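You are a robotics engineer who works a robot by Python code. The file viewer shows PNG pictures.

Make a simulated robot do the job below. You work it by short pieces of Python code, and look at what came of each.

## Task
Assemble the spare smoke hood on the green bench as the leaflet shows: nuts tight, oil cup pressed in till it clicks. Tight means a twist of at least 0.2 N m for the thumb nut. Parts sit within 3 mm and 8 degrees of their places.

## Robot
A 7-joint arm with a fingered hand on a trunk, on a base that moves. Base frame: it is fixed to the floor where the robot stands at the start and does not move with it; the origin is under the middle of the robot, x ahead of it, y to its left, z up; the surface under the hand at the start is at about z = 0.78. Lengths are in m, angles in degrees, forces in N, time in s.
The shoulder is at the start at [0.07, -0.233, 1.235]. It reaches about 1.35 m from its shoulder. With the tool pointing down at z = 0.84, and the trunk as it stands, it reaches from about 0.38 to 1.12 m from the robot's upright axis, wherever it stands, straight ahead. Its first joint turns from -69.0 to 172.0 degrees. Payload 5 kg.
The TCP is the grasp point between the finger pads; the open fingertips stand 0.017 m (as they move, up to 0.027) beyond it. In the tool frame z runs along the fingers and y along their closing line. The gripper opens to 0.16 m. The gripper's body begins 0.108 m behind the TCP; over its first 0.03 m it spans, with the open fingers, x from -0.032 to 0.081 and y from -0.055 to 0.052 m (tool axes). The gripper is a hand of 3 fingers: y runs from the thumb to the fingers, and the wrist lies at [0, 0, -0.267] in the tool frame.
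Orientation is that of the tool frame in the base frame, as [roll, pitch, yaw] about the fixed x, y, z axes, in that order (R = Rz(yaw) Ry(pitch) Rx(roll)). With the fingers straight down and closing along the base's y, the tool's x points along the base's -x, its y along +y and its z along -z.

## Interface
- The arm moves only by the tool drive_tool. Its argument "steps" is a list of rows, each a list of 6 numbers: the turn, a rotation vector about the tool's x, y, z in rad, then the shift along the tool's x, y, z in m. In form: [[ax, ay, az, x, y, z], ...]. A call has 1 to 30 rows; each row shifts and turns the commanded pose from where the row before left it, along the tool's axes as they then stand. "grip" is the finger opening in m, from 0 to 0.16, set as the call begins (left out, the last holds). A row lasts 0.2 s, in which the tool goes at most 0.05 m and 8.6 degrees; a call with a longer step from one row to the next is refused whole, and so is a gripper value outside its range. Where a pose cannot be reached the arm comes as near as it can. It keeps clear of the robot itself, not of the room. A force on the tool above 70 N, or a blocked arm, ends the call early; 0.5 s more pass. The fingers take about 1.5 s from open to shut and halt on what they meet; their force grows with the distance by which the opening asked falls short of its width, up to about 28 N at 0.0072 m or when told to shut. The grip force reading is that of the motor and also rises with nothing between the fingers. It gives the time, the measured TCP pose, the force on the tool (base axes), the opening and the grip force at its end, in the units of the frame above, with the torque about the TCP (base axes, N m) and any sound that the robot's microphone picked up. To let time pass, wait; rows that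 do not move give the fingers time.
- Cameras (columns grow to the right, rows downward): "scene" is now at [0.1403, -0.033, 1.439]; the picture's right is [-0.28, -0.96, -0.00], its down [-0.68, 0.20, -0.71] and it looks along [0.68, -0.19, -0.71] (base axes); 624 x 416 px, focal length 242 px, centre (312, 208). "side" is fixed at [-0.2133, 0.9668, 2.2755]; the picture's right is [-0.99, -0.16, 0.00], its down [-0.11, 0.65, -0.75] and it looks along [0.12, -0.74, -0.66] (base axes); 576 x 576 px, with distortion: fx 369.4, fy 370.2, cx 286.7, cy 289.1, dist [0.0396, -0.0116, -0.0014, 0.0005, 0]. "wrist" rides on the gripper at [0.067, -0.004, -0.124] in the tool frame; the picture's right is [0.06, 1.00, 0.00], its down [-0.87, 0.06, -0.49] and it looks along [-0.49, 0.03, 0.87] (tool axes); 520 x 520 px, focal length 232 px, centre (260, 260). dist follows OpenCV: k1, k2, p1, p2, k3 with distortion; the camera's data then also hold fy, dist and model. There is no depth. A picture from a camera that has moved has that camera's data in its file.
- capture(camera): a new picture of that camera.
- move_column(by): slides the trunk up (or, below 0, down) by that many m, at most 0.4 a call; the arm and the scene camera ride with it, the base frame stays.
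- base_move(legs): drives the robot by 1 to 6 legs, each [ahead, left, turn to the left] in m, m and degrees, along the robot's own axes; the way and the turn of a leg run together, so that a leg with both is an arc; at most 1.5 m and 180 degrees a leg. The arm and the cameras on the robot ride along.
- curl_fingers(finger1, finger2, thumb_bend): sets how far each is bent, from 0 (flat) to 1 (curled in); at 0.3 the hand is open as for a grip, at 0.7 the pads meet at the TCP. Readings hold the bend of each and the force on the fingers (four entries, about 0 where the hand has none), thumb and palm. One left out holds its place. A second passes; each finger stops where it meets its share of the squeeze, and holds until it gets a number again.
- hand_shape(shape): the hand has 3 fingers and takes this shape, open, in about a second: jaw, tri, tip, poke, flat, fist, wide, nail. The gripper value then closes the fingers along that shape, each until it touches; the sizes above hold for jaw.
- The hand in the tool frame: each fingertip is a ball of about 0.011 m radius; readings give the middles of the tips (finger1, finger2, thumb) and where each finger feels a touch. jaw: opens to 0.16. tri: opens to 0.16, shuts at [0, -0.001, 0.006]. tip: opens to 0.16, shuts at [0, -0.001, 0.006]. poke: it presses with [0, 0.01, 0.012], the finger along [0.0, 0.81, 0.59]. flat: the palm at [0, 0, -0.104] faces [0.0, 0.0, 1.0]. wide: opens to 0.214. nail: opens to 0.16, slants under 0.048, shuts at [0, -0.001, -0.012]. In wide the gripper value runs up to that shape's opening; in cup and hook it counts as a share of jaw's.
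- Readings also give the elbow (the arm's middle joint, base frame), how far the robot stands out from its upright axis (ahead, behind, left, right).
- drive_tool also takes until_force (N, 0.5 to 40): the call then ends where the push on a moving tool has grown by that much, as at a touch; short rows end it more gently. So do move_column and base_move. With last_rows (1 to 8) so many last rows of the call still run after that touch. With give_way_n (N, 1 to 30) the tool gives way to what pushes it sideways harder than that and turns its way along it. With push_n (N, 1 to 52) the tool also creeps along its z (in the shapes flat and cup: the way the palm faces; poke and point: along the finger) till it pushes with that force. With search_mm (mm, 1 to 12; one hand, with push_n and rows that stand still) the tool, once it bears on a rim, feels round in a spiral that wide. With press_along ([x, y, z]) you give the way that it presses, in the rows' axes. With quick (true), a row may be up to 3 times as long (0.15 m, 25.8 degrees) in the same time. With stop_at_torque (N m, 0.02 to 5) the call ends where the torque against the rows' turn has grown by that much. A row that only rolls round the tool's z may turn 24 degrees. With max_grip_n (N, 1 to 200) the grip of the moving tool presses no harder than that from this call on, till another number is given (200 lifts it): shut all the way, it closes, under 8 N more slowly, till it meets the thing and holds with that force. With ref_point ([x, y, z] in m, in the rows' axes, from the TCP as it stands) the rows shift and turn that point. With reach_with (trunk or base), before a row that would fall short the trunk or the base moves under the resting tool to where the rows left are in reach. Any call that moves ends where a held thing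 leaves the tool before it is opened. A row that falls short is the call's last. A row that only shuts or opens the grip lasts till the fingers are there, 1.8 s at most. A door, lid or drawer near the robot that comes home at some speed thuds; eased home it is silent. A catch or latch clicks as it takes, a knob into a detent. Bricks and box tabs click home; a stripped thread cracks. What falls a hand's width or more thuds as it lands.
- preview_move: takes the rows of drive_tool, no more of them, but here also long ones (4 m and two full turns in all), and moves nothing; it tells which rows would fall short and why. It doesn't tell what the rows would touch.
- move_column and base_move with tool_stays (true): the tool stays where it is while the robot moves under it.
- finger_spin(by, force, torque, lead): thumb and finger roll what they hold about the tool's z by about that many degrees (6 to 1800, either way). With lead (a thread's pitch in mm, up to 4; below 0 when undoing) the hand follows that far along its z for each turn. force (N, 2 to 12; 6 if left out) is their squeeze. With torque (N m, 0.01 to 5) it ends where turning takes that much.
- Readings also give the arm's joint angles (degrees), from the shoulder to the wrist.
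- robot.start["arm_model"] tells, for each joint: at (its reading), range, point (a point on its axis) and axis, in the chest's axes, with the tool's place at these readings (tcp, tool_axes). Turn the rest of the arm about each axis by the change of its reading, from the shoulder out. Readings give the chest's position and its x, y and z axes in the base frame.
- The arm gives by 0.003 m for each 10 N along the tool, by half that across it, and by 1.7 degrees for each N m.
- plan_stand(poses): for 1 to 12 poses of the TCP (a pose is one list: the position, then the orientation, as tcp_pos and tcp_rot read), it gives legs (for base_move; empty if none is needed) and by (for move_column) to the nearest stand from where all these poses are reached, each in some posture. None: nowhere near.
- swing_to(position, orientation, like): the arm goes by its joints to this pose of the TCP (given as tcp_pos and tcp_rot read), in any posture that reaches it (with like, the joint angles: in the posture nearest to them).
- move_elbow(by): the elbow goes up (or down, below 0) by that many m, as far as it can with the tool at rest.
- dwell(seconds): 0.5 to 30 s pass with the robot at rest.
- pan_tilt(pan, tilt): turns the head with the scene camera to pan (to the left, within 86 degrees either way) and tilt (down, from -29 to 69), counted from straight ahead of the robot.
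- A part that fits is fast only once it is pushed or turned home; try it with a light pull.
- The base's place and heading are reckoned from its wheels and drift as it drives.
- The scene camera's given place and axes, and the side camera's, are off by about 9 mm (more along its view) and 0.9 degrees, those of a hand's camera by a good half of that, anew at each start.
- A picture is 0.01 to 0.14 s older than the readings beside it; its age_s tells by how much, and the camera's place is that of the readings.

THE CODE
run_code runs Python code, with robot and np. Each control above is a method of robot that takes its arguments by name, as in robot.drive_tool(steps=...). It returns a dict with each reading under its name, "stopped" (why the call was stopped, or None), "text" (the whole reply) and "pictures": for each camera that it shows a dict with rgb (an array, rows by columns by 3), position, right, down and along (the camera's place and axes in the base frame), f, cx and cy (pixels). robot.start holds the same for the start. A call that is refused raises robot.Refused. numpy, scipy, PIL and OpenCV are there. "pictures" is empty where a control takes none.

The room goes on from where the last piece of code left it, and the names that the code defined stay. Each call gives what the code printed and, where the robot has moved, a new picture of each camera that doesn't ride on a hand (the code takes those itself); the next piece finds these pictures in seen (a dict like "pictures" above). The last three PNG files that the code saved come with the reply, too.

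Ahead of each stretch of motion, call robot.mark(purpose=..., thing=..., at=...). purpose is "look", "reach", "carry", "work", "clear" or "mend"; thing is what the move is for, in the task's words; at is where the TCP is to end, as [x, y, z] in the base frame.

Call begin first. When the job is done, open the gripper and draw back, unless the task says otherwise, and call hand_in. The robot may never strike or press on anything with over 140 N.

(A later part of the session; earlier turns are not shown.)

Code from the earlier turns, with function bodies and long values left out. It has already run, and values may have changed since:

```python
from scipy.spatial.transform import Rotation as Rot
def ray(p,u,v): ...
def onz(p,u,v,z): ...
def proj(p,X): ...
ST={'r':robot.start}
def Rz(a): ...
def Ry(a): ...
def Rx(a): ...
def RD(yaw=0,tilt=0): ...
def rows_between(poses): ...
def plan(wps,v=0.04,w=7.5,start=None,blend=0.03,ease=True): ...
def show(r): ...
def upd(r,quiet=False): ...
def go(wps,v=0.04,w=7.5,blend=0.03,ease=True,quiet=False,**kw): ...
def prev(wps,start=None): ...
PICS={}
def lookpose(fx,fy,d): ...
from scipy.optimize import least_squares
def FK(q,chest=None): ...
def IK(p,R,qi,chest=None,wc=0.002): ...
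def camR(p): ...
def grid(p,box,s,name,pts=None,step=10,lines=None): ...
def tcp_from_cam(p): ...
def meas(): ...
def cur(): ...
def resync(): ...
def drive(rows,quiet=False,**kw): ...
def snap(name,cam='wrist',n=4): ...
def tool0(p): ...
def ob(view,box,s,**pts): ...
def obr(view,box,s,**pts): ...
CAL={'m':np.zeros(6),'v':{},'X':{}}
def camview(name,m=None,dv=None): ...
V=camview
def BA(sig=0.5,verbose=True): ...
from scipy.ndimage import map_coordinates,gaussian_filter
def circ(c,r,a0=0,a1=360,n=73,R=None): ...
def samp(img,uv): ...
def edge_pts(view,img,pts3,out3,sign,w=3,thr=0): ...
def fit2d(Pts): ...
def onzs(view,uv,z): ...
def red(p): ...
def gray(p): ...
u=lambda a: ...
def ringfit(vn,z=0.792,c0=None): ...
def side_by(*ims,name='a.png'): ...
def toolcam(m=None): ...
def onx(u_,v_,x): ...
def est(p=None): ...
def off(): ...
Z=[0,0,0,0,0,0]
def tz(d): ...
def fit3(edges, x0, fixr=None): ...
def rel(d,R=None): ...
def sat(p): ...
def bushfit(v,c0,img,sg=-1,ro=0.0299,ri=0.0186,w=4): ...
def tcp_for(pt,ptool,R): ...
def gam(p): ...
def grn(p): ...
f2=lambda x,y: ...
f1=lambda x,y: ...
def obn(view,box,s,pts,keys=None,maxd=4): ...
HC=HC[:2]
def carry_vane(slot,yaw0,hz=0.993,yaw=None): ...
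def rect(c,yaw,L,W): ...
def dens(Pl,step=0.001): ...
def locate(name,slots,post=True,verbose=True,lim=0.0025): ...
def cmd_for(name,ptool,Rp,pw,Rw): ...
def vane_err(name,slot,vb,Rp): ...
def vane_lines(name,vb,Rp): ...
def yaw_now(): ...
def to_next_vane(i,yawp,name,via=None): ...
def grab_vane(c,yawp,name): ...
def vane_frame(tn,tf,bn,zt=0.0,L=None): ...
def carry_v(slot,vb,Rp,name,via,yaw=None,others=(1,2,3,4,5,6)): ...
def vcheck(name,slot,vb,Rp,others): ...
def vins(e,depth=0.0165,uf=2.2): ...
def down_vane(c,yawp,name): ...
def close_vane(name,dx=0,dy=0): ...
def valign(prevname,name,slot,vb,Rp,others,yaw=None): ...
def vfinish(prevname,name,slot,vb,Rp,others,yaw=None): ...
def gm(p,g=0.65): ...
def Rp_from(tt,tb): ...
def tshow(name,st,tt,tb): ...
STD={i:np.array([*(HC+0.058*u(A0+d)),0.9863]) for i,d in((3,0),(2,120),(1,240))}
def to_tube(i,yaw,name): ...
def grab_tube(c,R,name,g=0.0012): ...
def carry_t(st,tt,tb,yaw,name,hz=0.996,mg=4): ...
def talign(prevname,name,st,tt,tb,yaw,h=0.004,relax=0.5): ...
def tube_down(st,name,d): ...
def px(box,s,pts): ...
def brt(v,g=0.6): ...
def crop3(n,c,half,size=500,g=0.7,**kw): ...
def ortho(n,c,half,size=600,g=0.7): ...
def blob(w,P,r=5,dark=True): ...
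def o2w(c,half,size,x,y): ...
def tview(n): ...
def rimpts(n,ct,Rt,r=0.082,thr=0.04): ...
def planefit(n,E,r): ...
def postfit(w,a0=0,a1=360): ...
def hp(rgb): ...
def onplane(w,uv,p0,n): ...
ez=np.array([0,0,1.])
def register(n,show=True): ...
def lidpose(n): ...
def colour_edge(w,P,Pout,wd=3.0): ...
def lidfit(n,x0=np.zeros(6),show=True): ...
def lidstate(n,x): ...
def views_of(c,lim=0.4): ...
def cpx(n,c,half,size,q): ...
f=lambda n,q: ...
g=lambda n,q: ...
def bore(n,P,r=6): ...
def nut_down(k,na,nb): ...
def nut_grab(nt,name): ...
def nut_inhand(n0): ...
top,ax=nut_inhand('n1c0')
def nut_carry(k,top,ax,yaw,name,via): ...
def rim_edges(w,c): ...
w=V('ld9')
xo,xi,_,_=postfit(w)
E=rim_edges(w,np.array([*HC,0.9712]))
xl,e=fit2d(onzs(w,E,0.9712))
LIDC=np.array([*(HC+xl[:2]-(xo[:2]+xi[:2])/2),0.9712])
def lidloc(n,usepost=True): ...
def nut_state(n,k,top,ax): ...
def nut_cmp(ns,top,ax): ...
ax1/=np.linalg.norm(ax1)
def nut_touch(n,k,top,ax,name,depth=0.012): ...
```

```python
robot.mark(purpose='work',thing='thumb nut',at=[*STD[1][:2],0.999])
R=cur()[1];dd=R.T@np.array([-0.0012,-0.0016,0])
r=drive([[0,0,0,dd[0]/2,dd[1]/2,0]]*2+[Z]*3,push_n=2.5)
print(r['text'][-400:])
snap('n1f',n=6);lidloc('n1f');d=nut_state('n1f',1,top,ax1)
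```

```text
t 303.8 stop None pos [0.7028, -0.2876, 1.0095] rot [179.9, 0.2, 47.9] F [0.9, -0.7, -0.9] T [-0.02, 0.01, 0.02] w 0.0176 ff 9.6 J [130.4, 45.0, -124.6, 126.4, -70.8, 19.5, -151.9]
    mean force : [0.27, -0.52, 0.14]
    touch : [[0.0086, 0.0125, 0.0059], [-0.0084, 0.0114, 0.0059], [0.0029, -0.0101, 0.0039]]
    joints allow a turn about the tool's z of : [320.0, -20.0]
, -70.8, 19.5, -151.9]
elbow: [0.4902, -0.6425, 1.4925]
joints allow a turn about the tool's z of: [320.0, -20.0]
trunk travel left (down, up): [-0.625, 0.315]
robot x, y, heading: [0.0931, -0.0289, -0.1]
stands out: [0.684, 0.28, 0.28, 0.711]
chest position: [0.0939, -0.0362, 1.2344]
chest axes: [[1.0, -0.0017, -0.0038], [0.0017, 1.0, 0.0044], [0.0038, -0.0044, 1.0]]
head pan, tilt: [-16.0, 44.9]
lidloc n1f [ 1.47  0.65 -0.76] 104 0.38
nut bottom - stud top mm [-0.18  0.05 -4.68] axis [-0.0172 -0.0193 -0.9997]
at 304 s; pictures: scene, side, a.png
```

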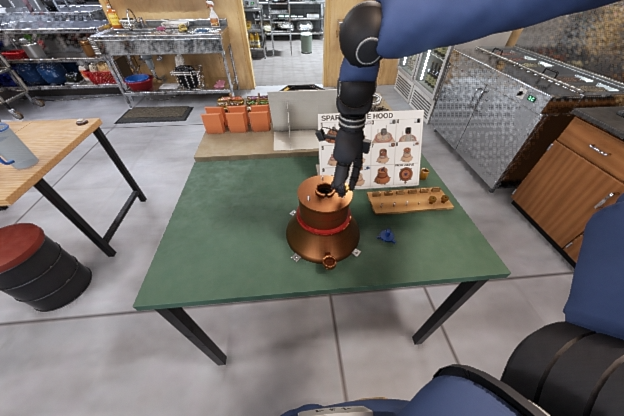

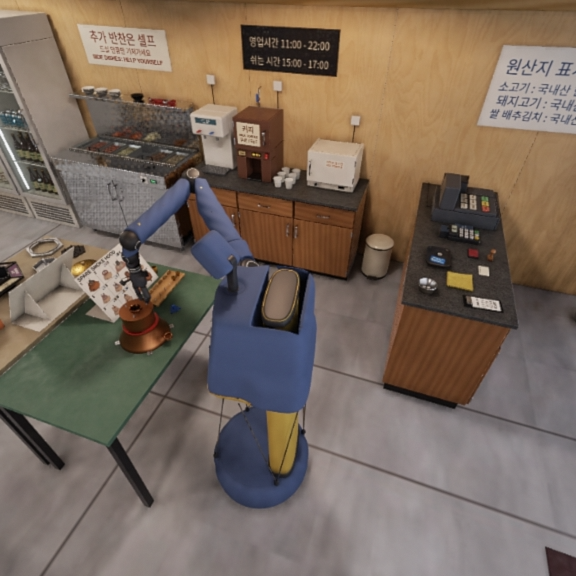

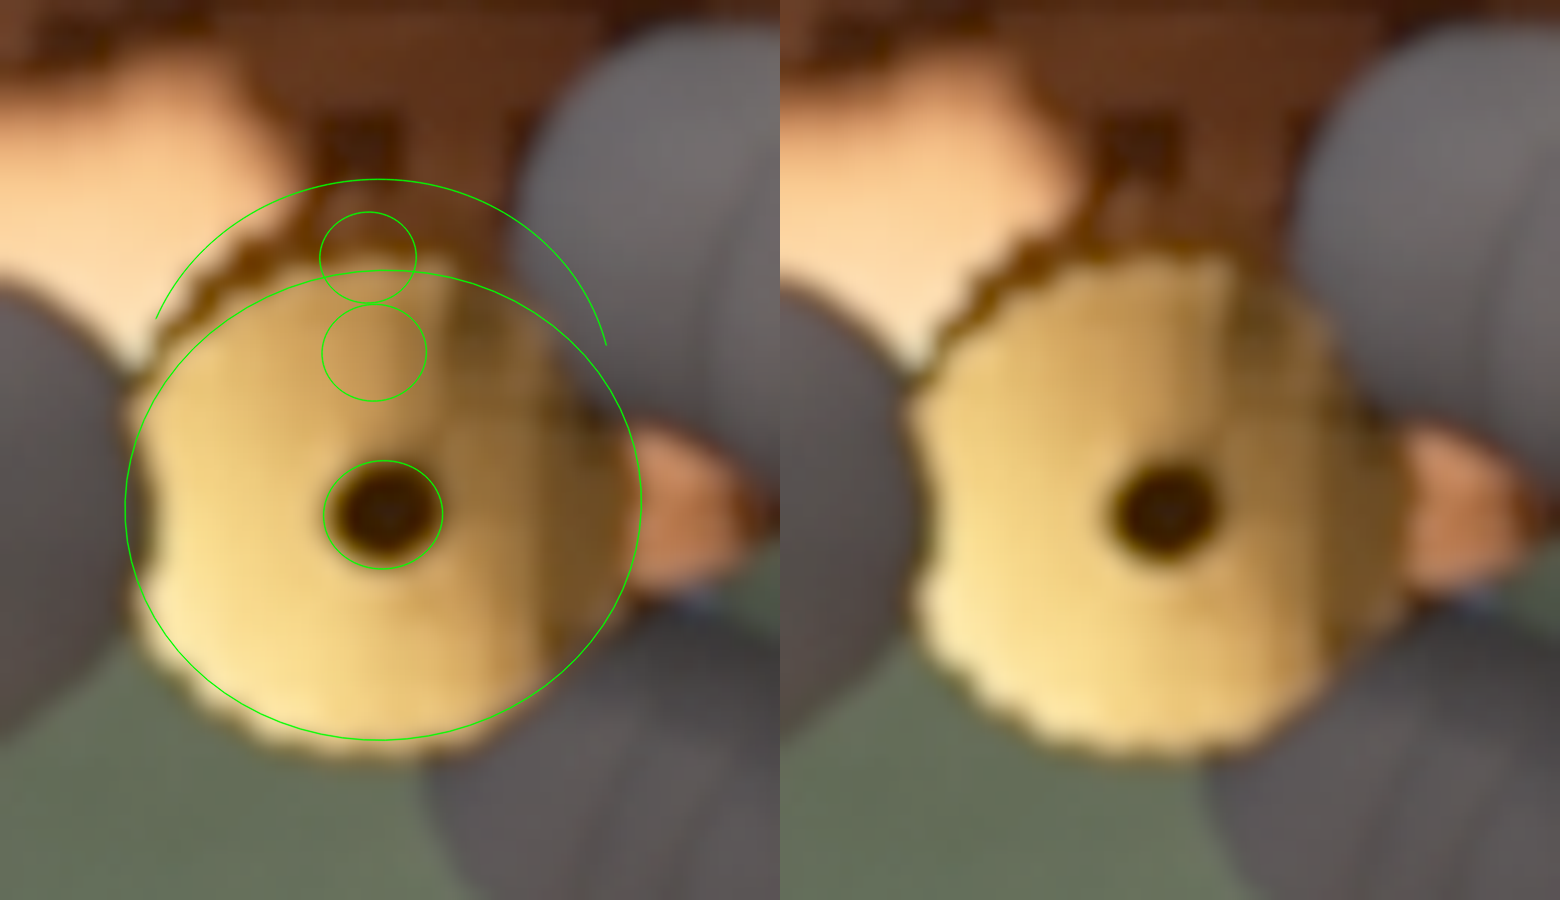

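```python
r=go([rel([0,0,-0.012])],v=0.002,ease=False,until_force=3.0)
print(r['fingertips'],r['finger forces'],r.get('touch'))
snap('n1g',n=6);lidloc('n1g');d=nut_state('n1g',1,top,ax1)
```

```text
t 305.7 stop stopped in row 7: the force on the tool changed by as much as was asked; the commanded pose now lies on the row's line, as far along as the tool got pos [0.7029, -0.2882, 1.0022] rot [179.9, 0.2, 48.0] F [-2.0, -1.0, -1.7] T [0.03, -0.01, 0.01] w 0.0175 ff 9.6 J [129.8, 45.2, -124.7, 126.5, -70.6, 18.7, -151.9]
    touch : [[0.0095, 0.013, 0.0065], [-0.0088, 0.0091, 0.0052], [0.0032, -0.0101, 0.0042]]
    joints allow a turn about the tool's z of : [320.0, -20.0]
    stopped in row 7 : the force on the tool changed by as much as was asked; the commanded pose now lies on the row's line, as far along as the tool got
[[0.015, 0.019, 0.0063], [-0.0145, 0.0168, 0.0066], [-0.0001, -0.0196, 0.0033]] [5.2, 3.6, 0.0, 0.0, 8.2, 0.0] [[0.0095, 0.013, 0.0065], [-0.0088, 0.0091, 0.0052], [0.0032, -0.0101, 0.0042]]
lidloc n1g [ 0.41  0.38 -0.67] 102 0.43
nut bottom - stud top mm [ -0.33  -0.99 -12.21] axis [-0.0166 -0.0186 -0.9997]
at 306 s; pictures: scene, side, a.png
```

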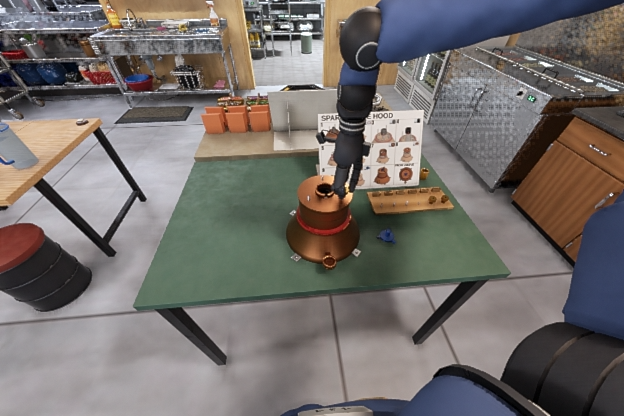

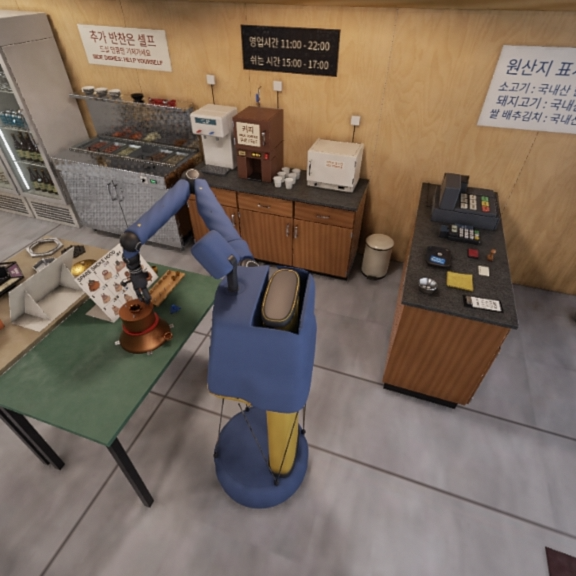

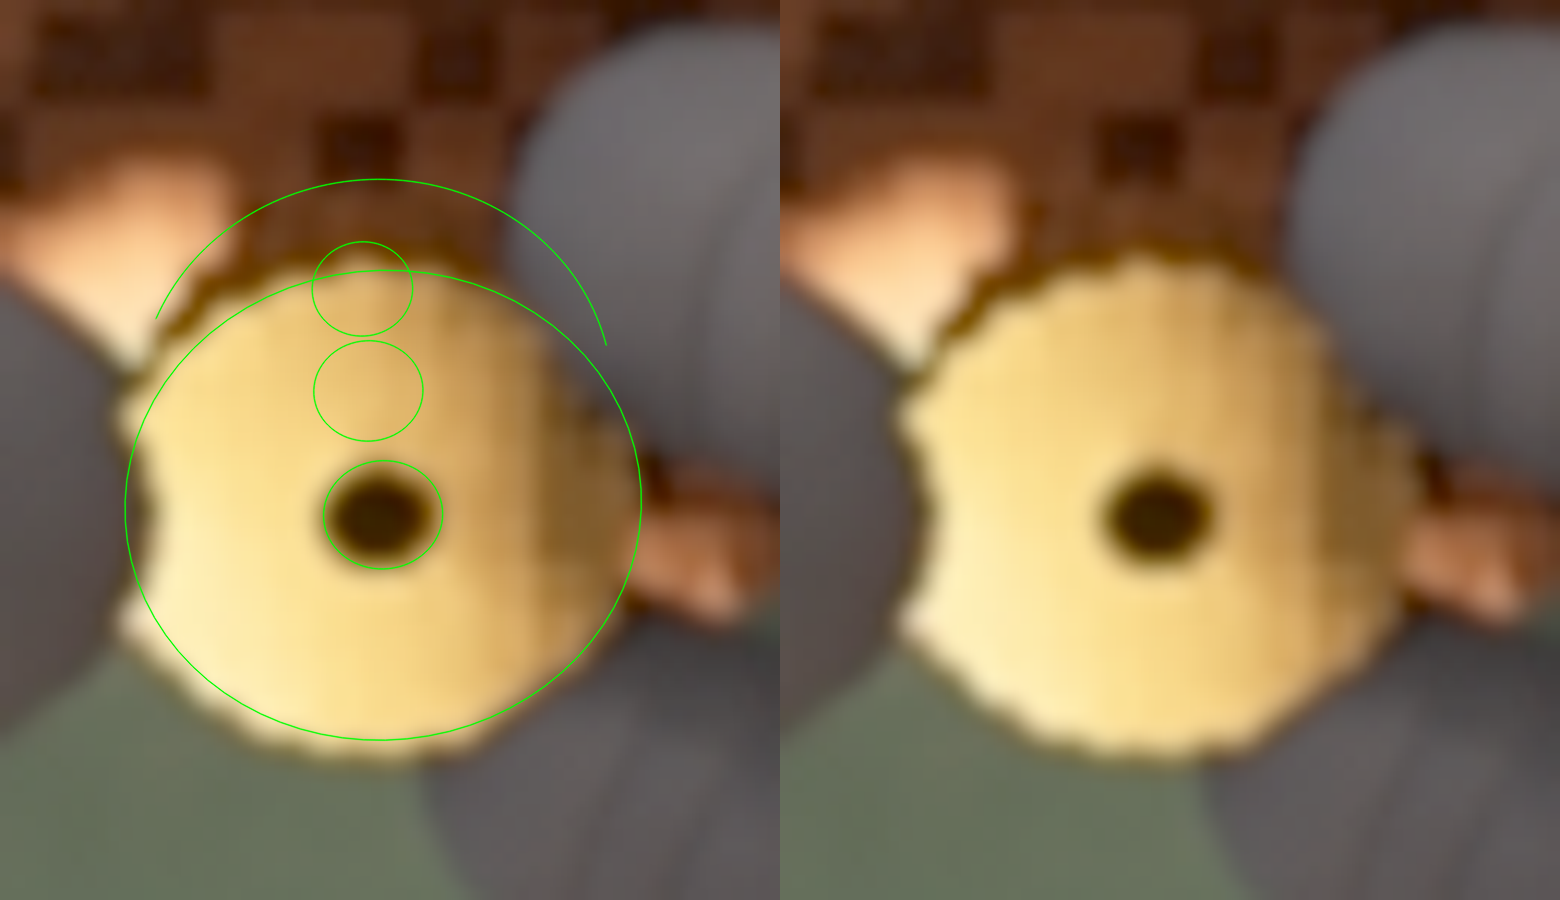

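```python
AXP=[0.0001,0.003,0.0]
try:
    r=drive([[0,0,np.radians(a_),0,0,0] for a_ in [10]+[20]*14+[12,6]],ref_point=AXP,push_n=2,stop_at_torque=0.15)
except robot.Refused as e:
    print('refused',e)
r=ST['r'];print(r['text'][:600])
snap('n1h',n=6);lidloc('n1h');d=nut_state('n1h',1,top,ax)
```

```text
t 310.7 stop None pos [0.7029, -0.2893, 1.0007] rot [-179.6, 0.2, 99.8] F [0.8, -2.0, 1.7] T [-0.02, -0.04, -0.01] w 0.0173 ff 10.3 J [115.0, 49.7, -104.7, 125.7, -84.9, 15.6, 154.7]
    touch : [[0.0091, 0.0127, 0.0055], [-0.0098, 0.0102, 0.0061], [0.0011, -0.0094, 0.004]]
    joints allow a turn about the tool's z of : [10.0, -320.0]
time_s: 310.7
tcp_pos: [0.7029, -0.2893, 1.0007]
tcp_rot: [-179.6, 0.2, 99.8]
wrist_force: [0.8, -2.0, 1.7]
wrist_torque: [-0.02, -0.04, -0.01]
grip_width: 0.0173
finger_force: 10.3
shape: tip
bend: [0.66, 0.67, 0.66]
finger forces: [6.0, 5.1, 0.0, 0.0, 7.3, 0.0]
fingertips: [[0.015, 0.018, 0.007], [-0.0145, 0.0168, 0.0066], [-0.0001, -0.0196, 0.0033]]
touch: [[0.0091, 0.0127, 0.0055], [-0.0098, 0.0102, 0.0061], [0.0011, -0.0094, 0.004]]
joint angles: [115.0, 49.7, -104.7, 125.7, -84.9, 15.6, 154.7]
elbow: [0.5176, -0.673, 1.3914]
joints allow a turn about the tool's z of: [10.0, -320.0]
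trunk
lidloc n1h [ 0.41  0.12 -0.75] 81 0.64
nut bottom - stud top mm [ -0.19  -0.05 -13.28] axis [-0.006  -0.0074 -1.    ]
at 311 s; pictures: scene, side, a.png
```

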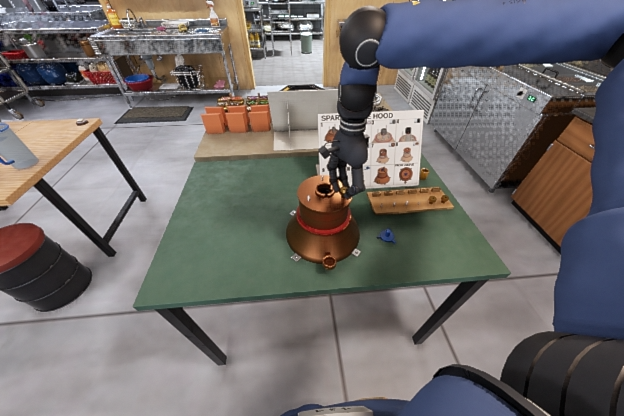

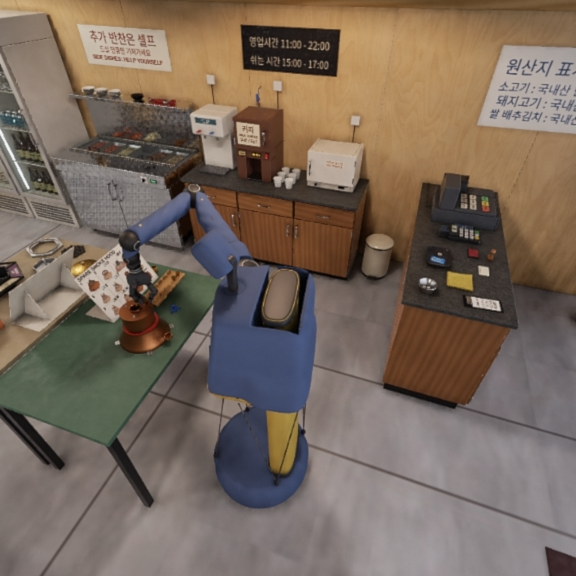

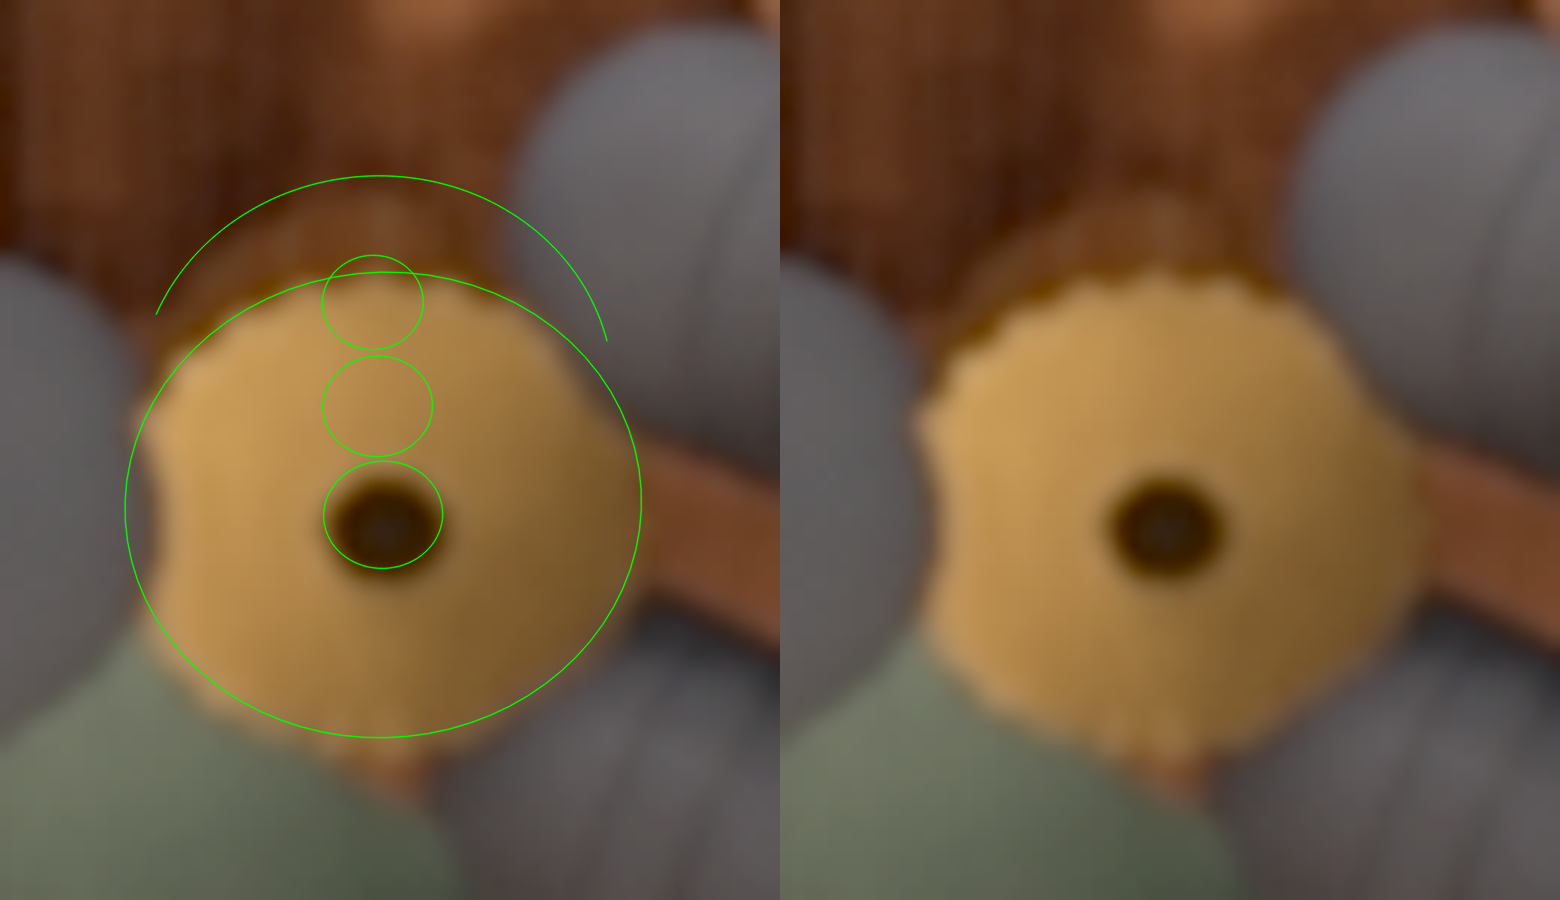

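```python
def rewind(deg,lift=0.003,dz=0.0):
    n=int(np.ceil((deg-24)/23.5));a=[12]+[(deg-24)/n]*n+[12]
    rows=[Z]+[[0,0,-np.radians(x),0,0,0] for x in a]
    rows[1][5]=-lift;rows[-1][5]=lift+dz
    return drive(rows,ref_point=AXP,grip=0.029)
def stroke(deg,tq=0.15,gn=12,step=20):
    r=drive([Z],grip=0.008,max_grip_n=gn,quiet=True);print('grip',r['grip_width'],r['finger_force'],r.get('touch'),r['wrist_force'],r['wrist_torque'],r['tcp_pos'])
    n=int(np.ceil((deg-22)/step));a=[10]+[(deg-22)/n]*n+[12]
    return drive([[0,0,np.radians(x),0,0,0] for x in a],ref_point=AXP,push_n=1.5,stop_at_torque=tq)
try:
    r=rewind(305)
except robot.Refused as e: print('refused',e)
snap('n1i',n=6);lidloc('n1i');v=V('n1i');t,R=v['tool'];print('stud in tool',((STD[1]-t)@R*1000).round(2),t)
grid(brt(v,0.7),(200,180,340,320),7,'a.png',lines=[proj(v,circ([*STD[1][:2],1.0],0.013))]);
```

```text
refused row 2 steps farther than a row can; nothing moved
lidloc n1i [ 0.4   0.11 -0.73] 82 0.61
stud in tool [ 0.17  3.32 13.99] [ 0.70339 -0.28928  1.00031]
at 311 s; pictures: scene, side, a.png
```

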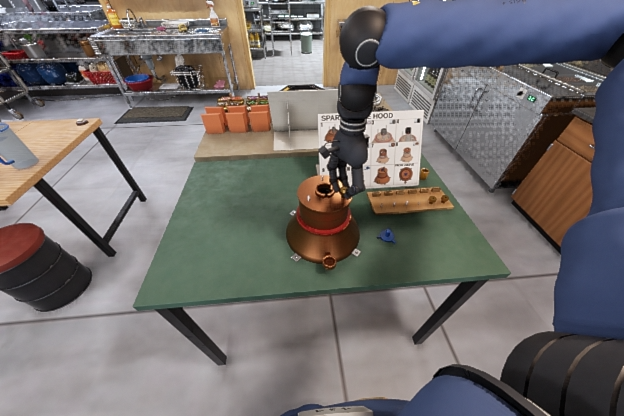

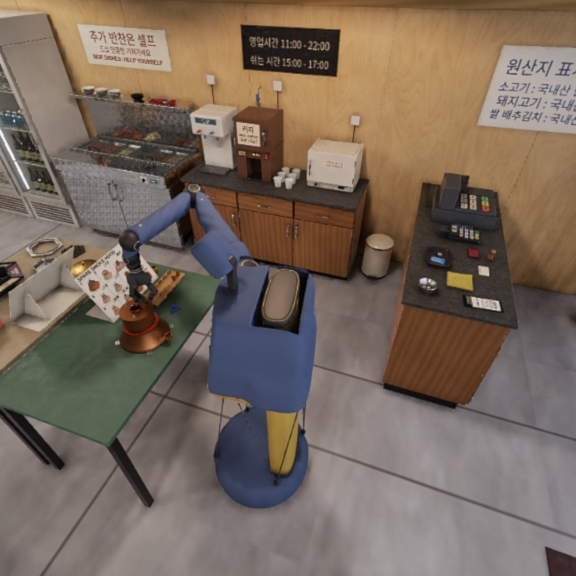

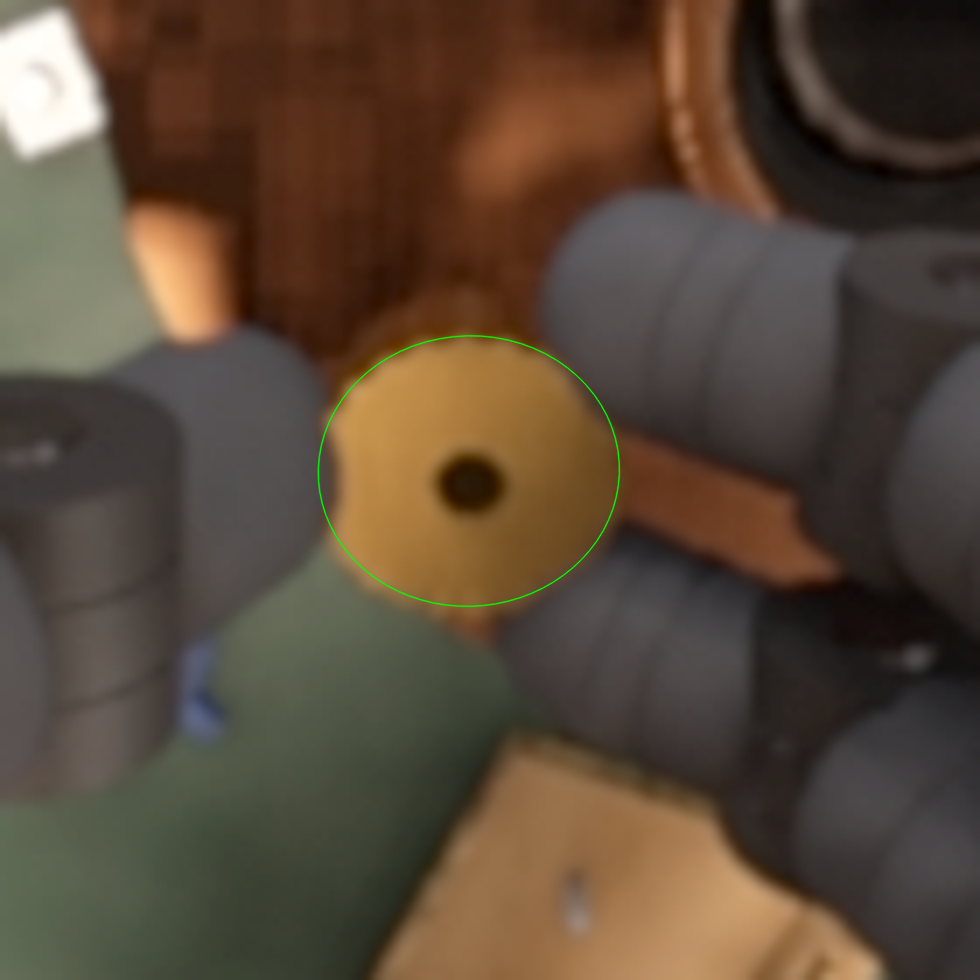

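```python
def rewind(deg,lift=0.002,dz=0.0):
    n=int(np.ceil((deg-16)/23.5));a=[8]+[(deg-16)/n]*n+[8]
    rows=[Z]+[[0,0,-np.radians(x),0,0,0] for x in a]
    rows[1][5]=-lift;rows[-1][5]=lift+dz
    return drive(rows,ref_point=AXP,grip=0.029)
def nut_z(n,k):
    v=V(n);P=np.array([*STD[k][:2],1.0])
    for it in range(2):
        b=blob(v,P,8);o,dd=ray(v,*b);s_=((P[:2]-o[:2])@dd[:2])/(dd[:2]@dd[:2]);Q=o+dd*s_;P=np.array([*STD[k][:2],Q[2]])
    t,R=v['tool'];print(n,'nut top z',Q[2].round(4),'side',((Q-P)*1000).round(2),'stud in tool',((P-t)@R*1000).round(2),'tcp',t);return Q[2]
nut_z('n1g',1);nut_z('n1i',1)
r=rewind(305)
snap('n1j',n=6);lidloc('n1j');zz=nut_z('n1j',1);v=V('n1j')
grid(brt(v,0.7),(200,180,340,320),7,'a.png',lines=[proj(v,circ([*STD[1][:2],zz],0.013))]);
```

```text
n1g nut top z 1.002 side [ 0.29 -0.2   0.  ] stud in tool [ 0.55  2.8  -0.63] tcp [ 0.7041  -0.28715  1.00133]
n1i nut top z 1.0024 side [0.53 0.17 0.  ] stud in tool [ 0.11  3.22 -2.07] tcp [ 0.70339 -0.28928  1.00031]
t 315.5 stop None pos [0.7034, -0.2874, 0.9994] rot [180.0, 0.6, 45.2] F [0.2, 0.2, 0.1] T [0.01, 0.0, -0.03] w 0.0295 ff 0.0 J [126.3, 46.2, -120.3, 126.1, -74.1, 18.0, -149.5]
    joints allow a turn about the tool's z of : [320.0, -20.0]
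lidloc n1j [ 1.22  0.58 -0.84] 100 0.37
n1j nut top z 1.0014 side [ 0.22 -0.17  0.  ] stud in tool [-0.85  2.47 -2.96] tcp [ 0.70539 -0.28629  0.99842]
at 315 s; pictures: scene, side, a.png
```

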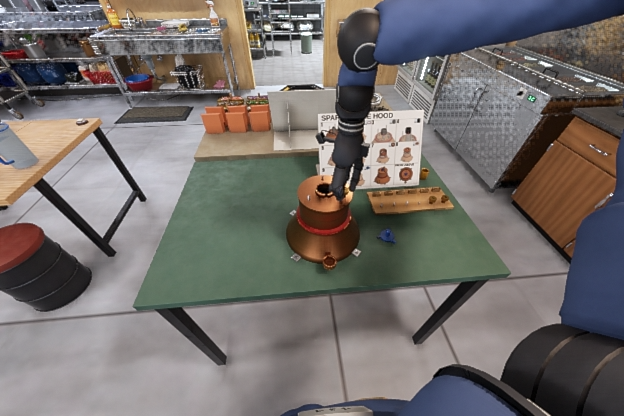

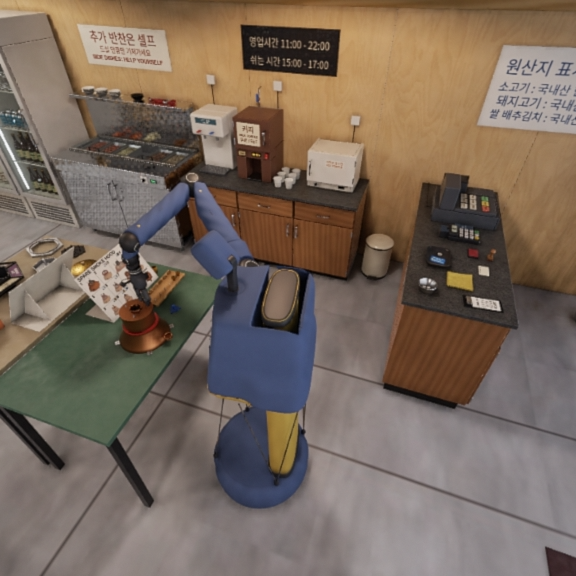

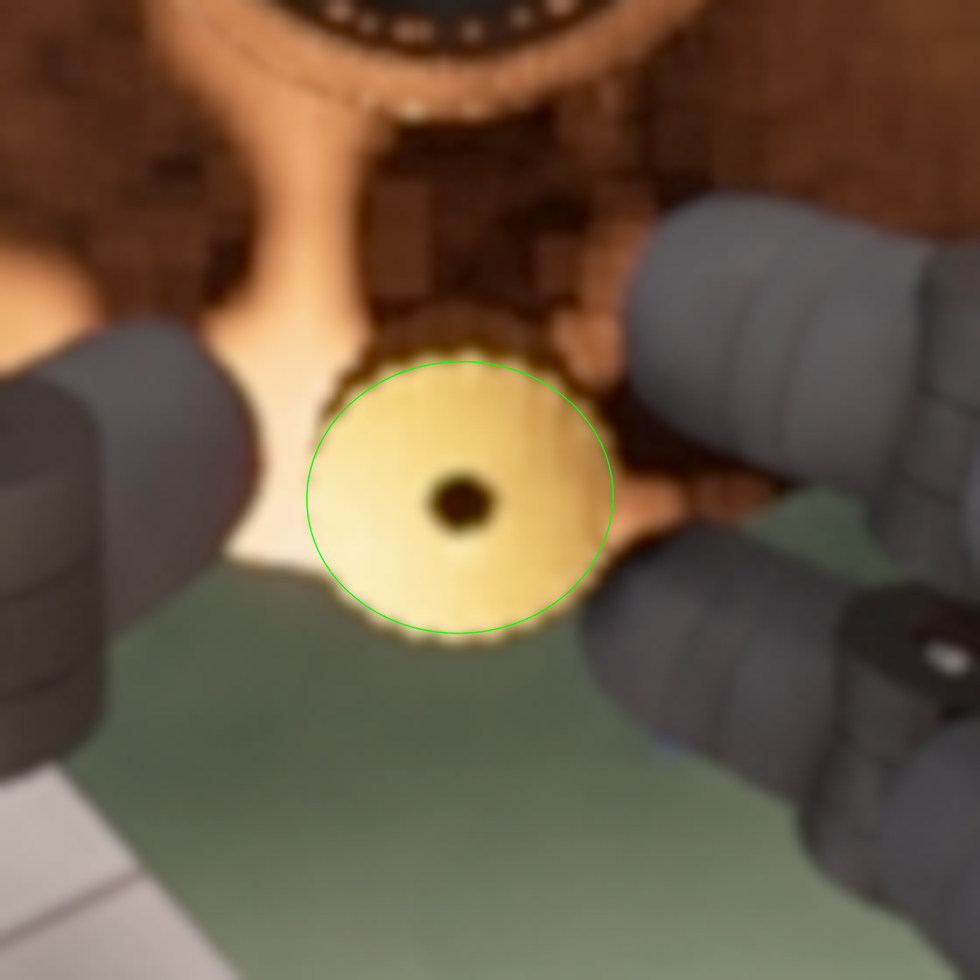

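```python
def stroke(deg,corr=(0,0,0),tq=0.15,gn=12,step=21,push=1.2):
    r=drive([[0,0,0,*corr],Z,Z],grip=0.008,max_grip_n=gn,quiet=True);print('grip',r['grip_width'],r['finger_force'],r.get('touch'),r['wrist_force'],r['wrist_torque'],r['tcp_pos'])
    n=int(np.ceil((deg-22)/step));a=[10]+[(deg-22)/n]*n+[12]
    return drive([[0,0,np.radians(x),0,0,0] for x in a],ref_point=AXP,push_n=push,stop_at_torque=tq)
r=stroke(305,(-0.0008,-0.0005,-0.002))
snap('n1k',n=6);lidloc('n1k');zz=nut_z('n1k',1);v=V('n1k')
grid(brt(v,0.7),(200,180,340,320),7,'a.png',lines=[proj(v,circ([*STD[1][:2],zz],0.013))]);
```

```text
grip 0.0179 11.7 [[0.0106, 0.0109, 0.0056], [-0.0081, 0.0123, 0.0057], [0.0007, -0.0101, 0.0035]] [-0.5, -0.1, 0.3] [0.01, 0.01, -0.02] [0.7018, -0.2874, 1.002]
t 321.3 stop None pos [0.7015, -0.2888, 1.0001] rot [-179.7, 0.1, 100.1] F [1.5, 0.4, 2.4] T [-0.04, -0.03, -0.01] w 0.017 ff 11.8 J [115.0, 49.8, -104.8, 125.9, -84.8, 15.6, 154.6]
    touch : [[0.0096, 0.0104, 0.0064], [-0.0086, 0.0118, 0.0055], [-0.0013, -0.0077, 0.0041]]
    joints allow a turn about the tool's z of : [10.0, -320.0]
lidloc n1k [ 1.01  0.1  -0.64] 80 0.4
n1k nut top z 1.0021 side [0.63 0.21 0.  ] stud in tool [-0.28  3.94 -3.25] tcp [ 0.70261 -0.28903  0.99883]
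at 321 s; pictures: scene, side, a.png
```

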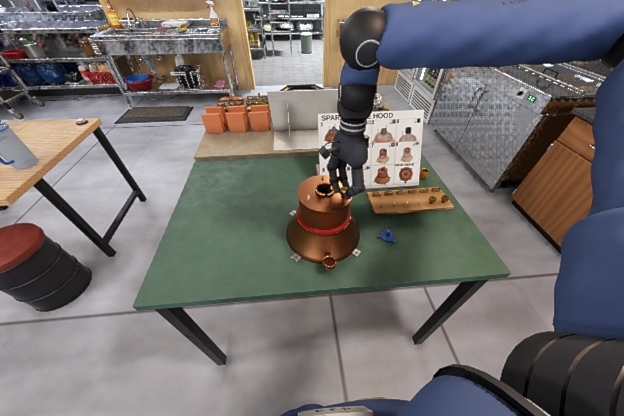

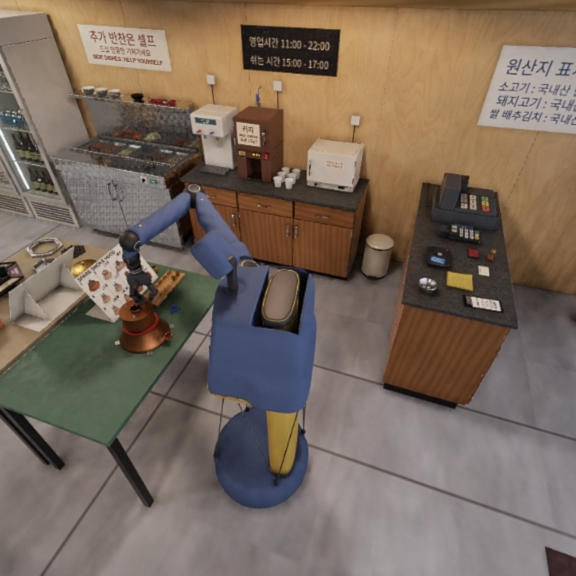

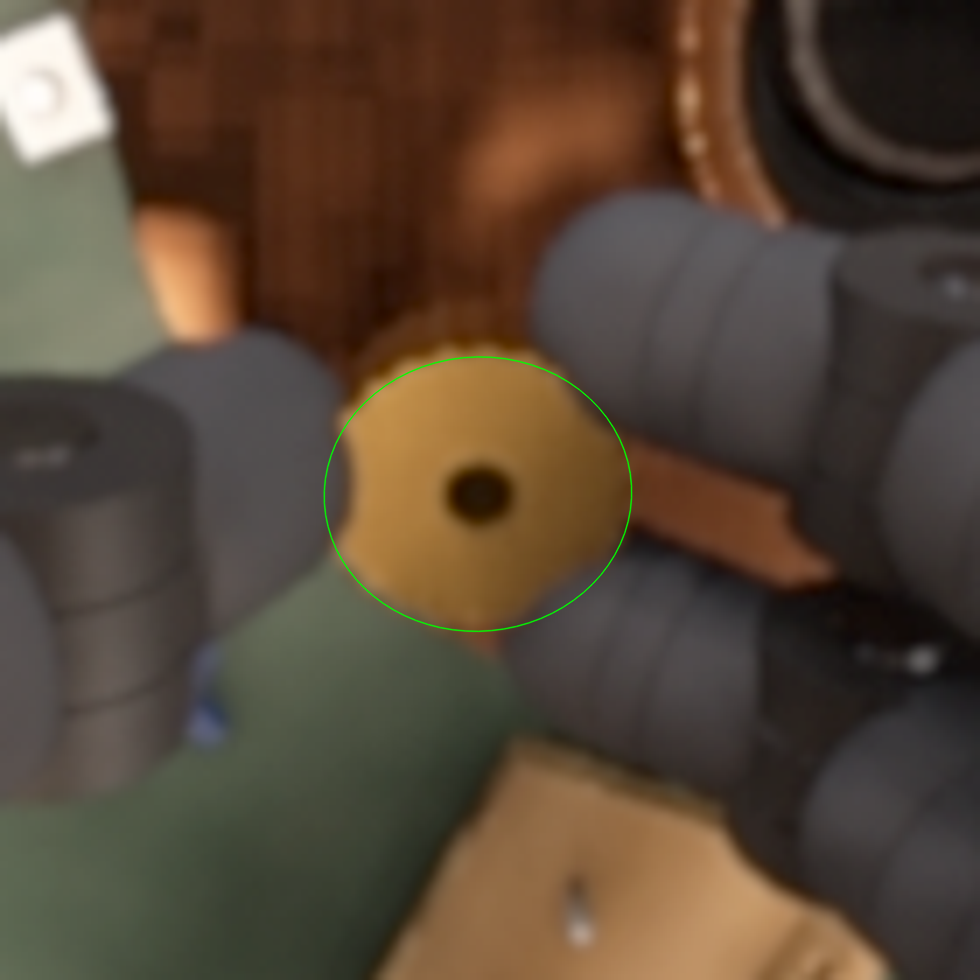

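```python
r=rewind(305,lift=0.003,dz=-0.002)
snap('n1l',n=6);lidloc('n1l');zz=nut_z('n1l',1);v=V('n1l')
side_by(*[grid(brt(V(n),0.6),(215,190,315,290),7.5,None,lines=[proj(V(n),circ([*STD[1][:2],1.0014],0.013)),proj(V(n),circ([*LIDC[:2],0.9835],0.029))]) for n in ['n1j','n1l']])
```

```text
t 326.0 stop None pos [0.7034, -0.286, 1.0024] rot [-179.7, 0.6, 45.3] F [0.0, -0.1, -0.3] T [-0.02, -0.03, -0.04] w 0.0285 ff 0.1 J [126.8, 46.2, -120.5, 126.1, -74.0, 18.6, -149.7]
    joints allow a turn about the tool's z of : [320.0, -20.0]
lidloc n1l [ 0.62 -0.95 -1.36] 99 0.62
n1l nut top z 1.0013 side [ 0.4  -0.31  0.  ] stud in tool [ 0.07  2.92 -0.71] tcp [ 0.70442 -0.28661  1.00058]
at 326 s; pictures: scene, side, a.png
```

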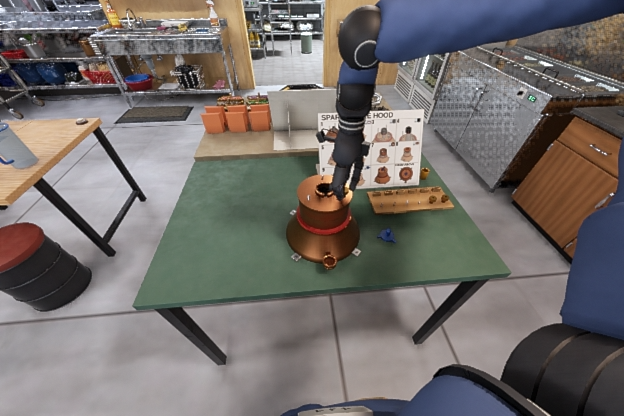

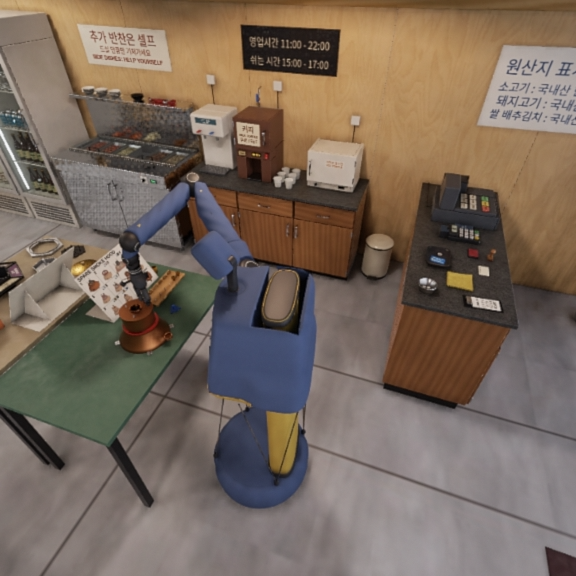

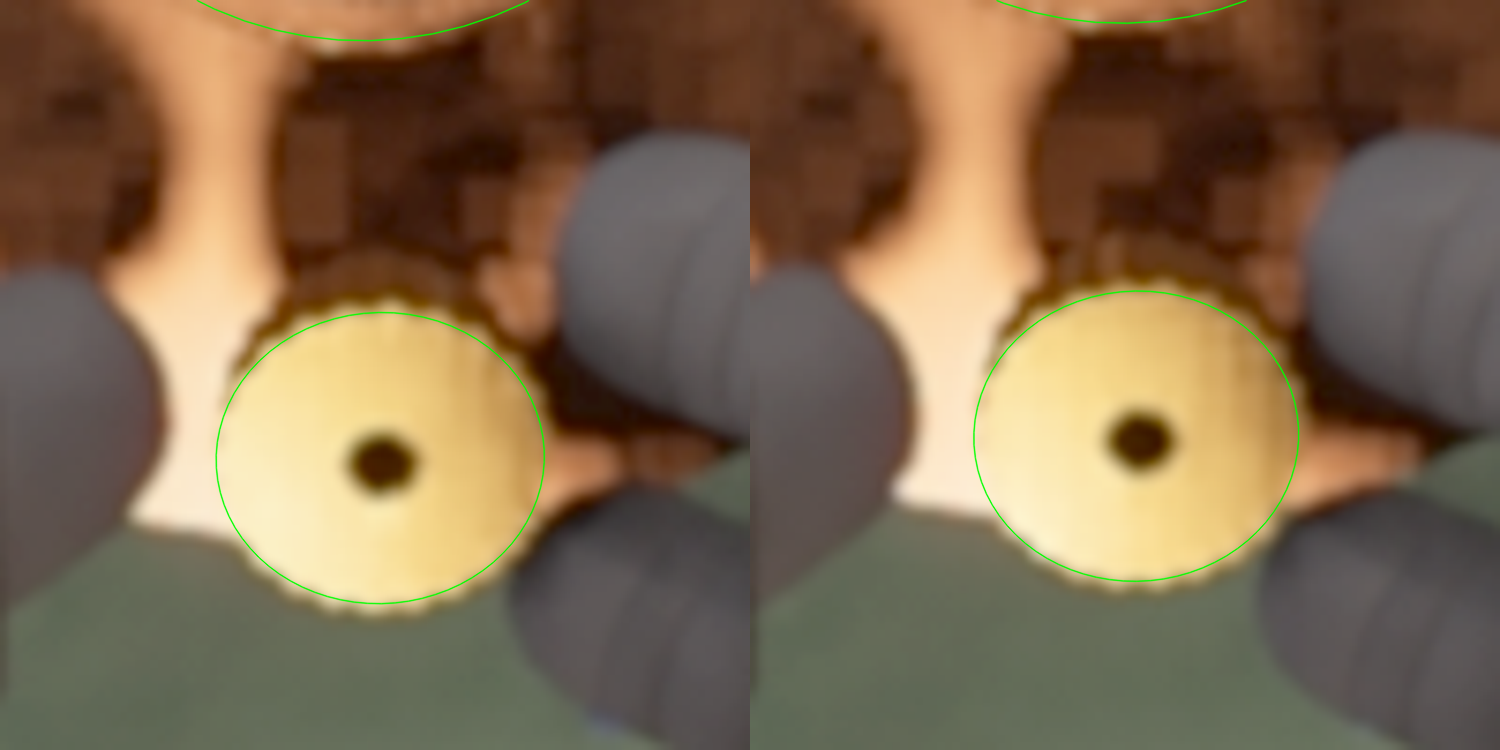

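```python
def reg2(rn,n,pats,show=True):
    rf=V(rn);H0=hp(rf['rgb']);img=hp(PICS[n]['rgb']);w=V(n);obs=[]
    for P0,h in pats:
        u0,v0=proj(rf,P0).astype(int)
        if min(u0,v0)<h+2 or max(u0,v0)>517-h: continue
        yy,xx=np.mgrid[v0-h:v0+h+1,u0-h:u0+h+1];uv0=np.stack([xx.ravel()+.5,yy.ravel()+.5],1)
        P=onplane(rf,uv0,ez*P0[2],ez);T=H0[yy,xx].ravel();uv=proj(w,P);T0=(T-T.mean())/T.std()
        def f(d):
            s=map_coordinates(img,[uv[:,1]-.5+d[1],uv[:,0]-.5+d[0]],order=3,mode='nearest',prefilter=False);return (s-s.mean())/s.std()-T0
        best=min((np.mean(f((a,b))**2),a,b) for a in range(-3,4) for b in range(-3,4))
        s=least_squares(f,np.array(best[1:],float),jac=lambda d:np.stack([(f(d+[.3,0])-f(d-[.3,0]))/.6,(f(d+[0,.3])-f(d-[0,.3]))/.6],1))
        e=np.mean(s.fun**2);J=s.jac;W=np.linalg.cholesky(np.linalg.inv(np.linalg.inv(J.T@J)*max(e,0.01)*12+np.eye(2)*0.05**2)).T
        if e<0.4: obs.append((P[len(P)//2],uv[len(P)//2]+s.x,W,e))
    def F(x):
        ww=camview(n,dv=x);return np.concatenate([W@(proj(ww,P)-q) for P,q,W,e in obs]+[x[:3]/0.003,x[3:]/0.005])
    s=least_squares(F,CAL['v'].get(n,np.zeros(6)),loss='soft_l1',x_scale=1e-3);CAL['v'][n]=s.x
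    if show: print(n,len(obs),'dv',(s.x[:3]*1000).round(2),np.degrees(s.x[3:]).round(2),'res',np.abs(s.fun[:2*len(obs)]).reshape(-1,2).max(1).round(1))
def lidpats(k,others=True):
    P=[(STD[i]-[0,0,0.003],7) for i in STD if i!=k and others]
    P+=[(np.array([*(LIDC[:2]+0.0265*u(169.65+120*i+s_)[:2]),0.9835]),6) for i in range(3) for s_ in (-10,10)]
    P+=[(np.array([*(HC+0.016*u(a_)[:2]),0.9655]),6) for a_ in range(0,360,45)]
    P+=[(np.array([*(LIDC[:2]+0.0821*u(a_)[:2]),0.9712]),5) for a_ in range(0,360,20) if np.linalg.norm(LIDC[:2]+0.0821*u(a_)[:2]-STD[k][:2])>0.07]
    P+=[(np.array([0.595,-0.217,0.83]),12)]
    return P
pats=lidpats(1)
vj=V('n1j')
pats+=[(onz(vj,*q,z),h) for q,z,h in [((60,250),0.2,14),((40,300),0.0,14),((200,400),0.0,14),((440,240),0.79,14),((250,400),0.782,14),((30,120),0.782,14)]]
reg2('n1j','n1l',pats);nut_z('n1j',1);nut_z('n1l',1)
reg2('n1j','n1g',pats);nut_z('n1g',1)
side_by(grid(brt(V('n1j')),(0,0,520,520),1.5,None,pts=[proj(vj,p_) for p_,h in pats]),grid(brt(V('n1l')),(0,0,520,520),1.5,None))
```

```text
n1l 31 dv [ 0.61 -0.96 -1.83] [ 0.   -0.04  0.02] res [ 3.7  5.1  2.4  5.4  2.6  3.5 10.4  9.1  3.7  5.1  4.2  5.3  1.7  2.8
  2.8  3.2  1.1  5.   3.5  0.6  3.6  6.7  5.9  2.5  7.8  4.2  5.3  2.9
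  3.2  4.5  2.1]
n1j nut top z 1.0014 side [ 0.22 -0.17  0.  ] stud in tool [-0.85  2.47 -2.96] tcp [ 0.70539 -0.28629  0.99842]
n1l nut top z 1.0008 side [ 0.4  -0.31  0.  ] stud in tool [ 0.08  2.92 -0.74] tcp [ 0.70441 -0.28662  1.00011]
n1g 27 dv [ 0.66  0.17 -0.57] [0.15 0.19 0.06] res [ 0.4  0.8  0.1  0.8  2.9  0.9  4.1  2.9  1.7  1.   0.9  0.5  1.8  0.5
  1.7  0.5  8.6  4.   2.9  7.8  9.   1.4  1.1  3.1  1.2 12.7  9.2]
n1g nut top z 1.0021 side [ 0.54 -0.37  0.  ] stud in tool [ 0.54  2.48 -0.7 ] tcp [ 0.70435 -0.28736  1.00142]
at 326 s; pictures: a.png
```

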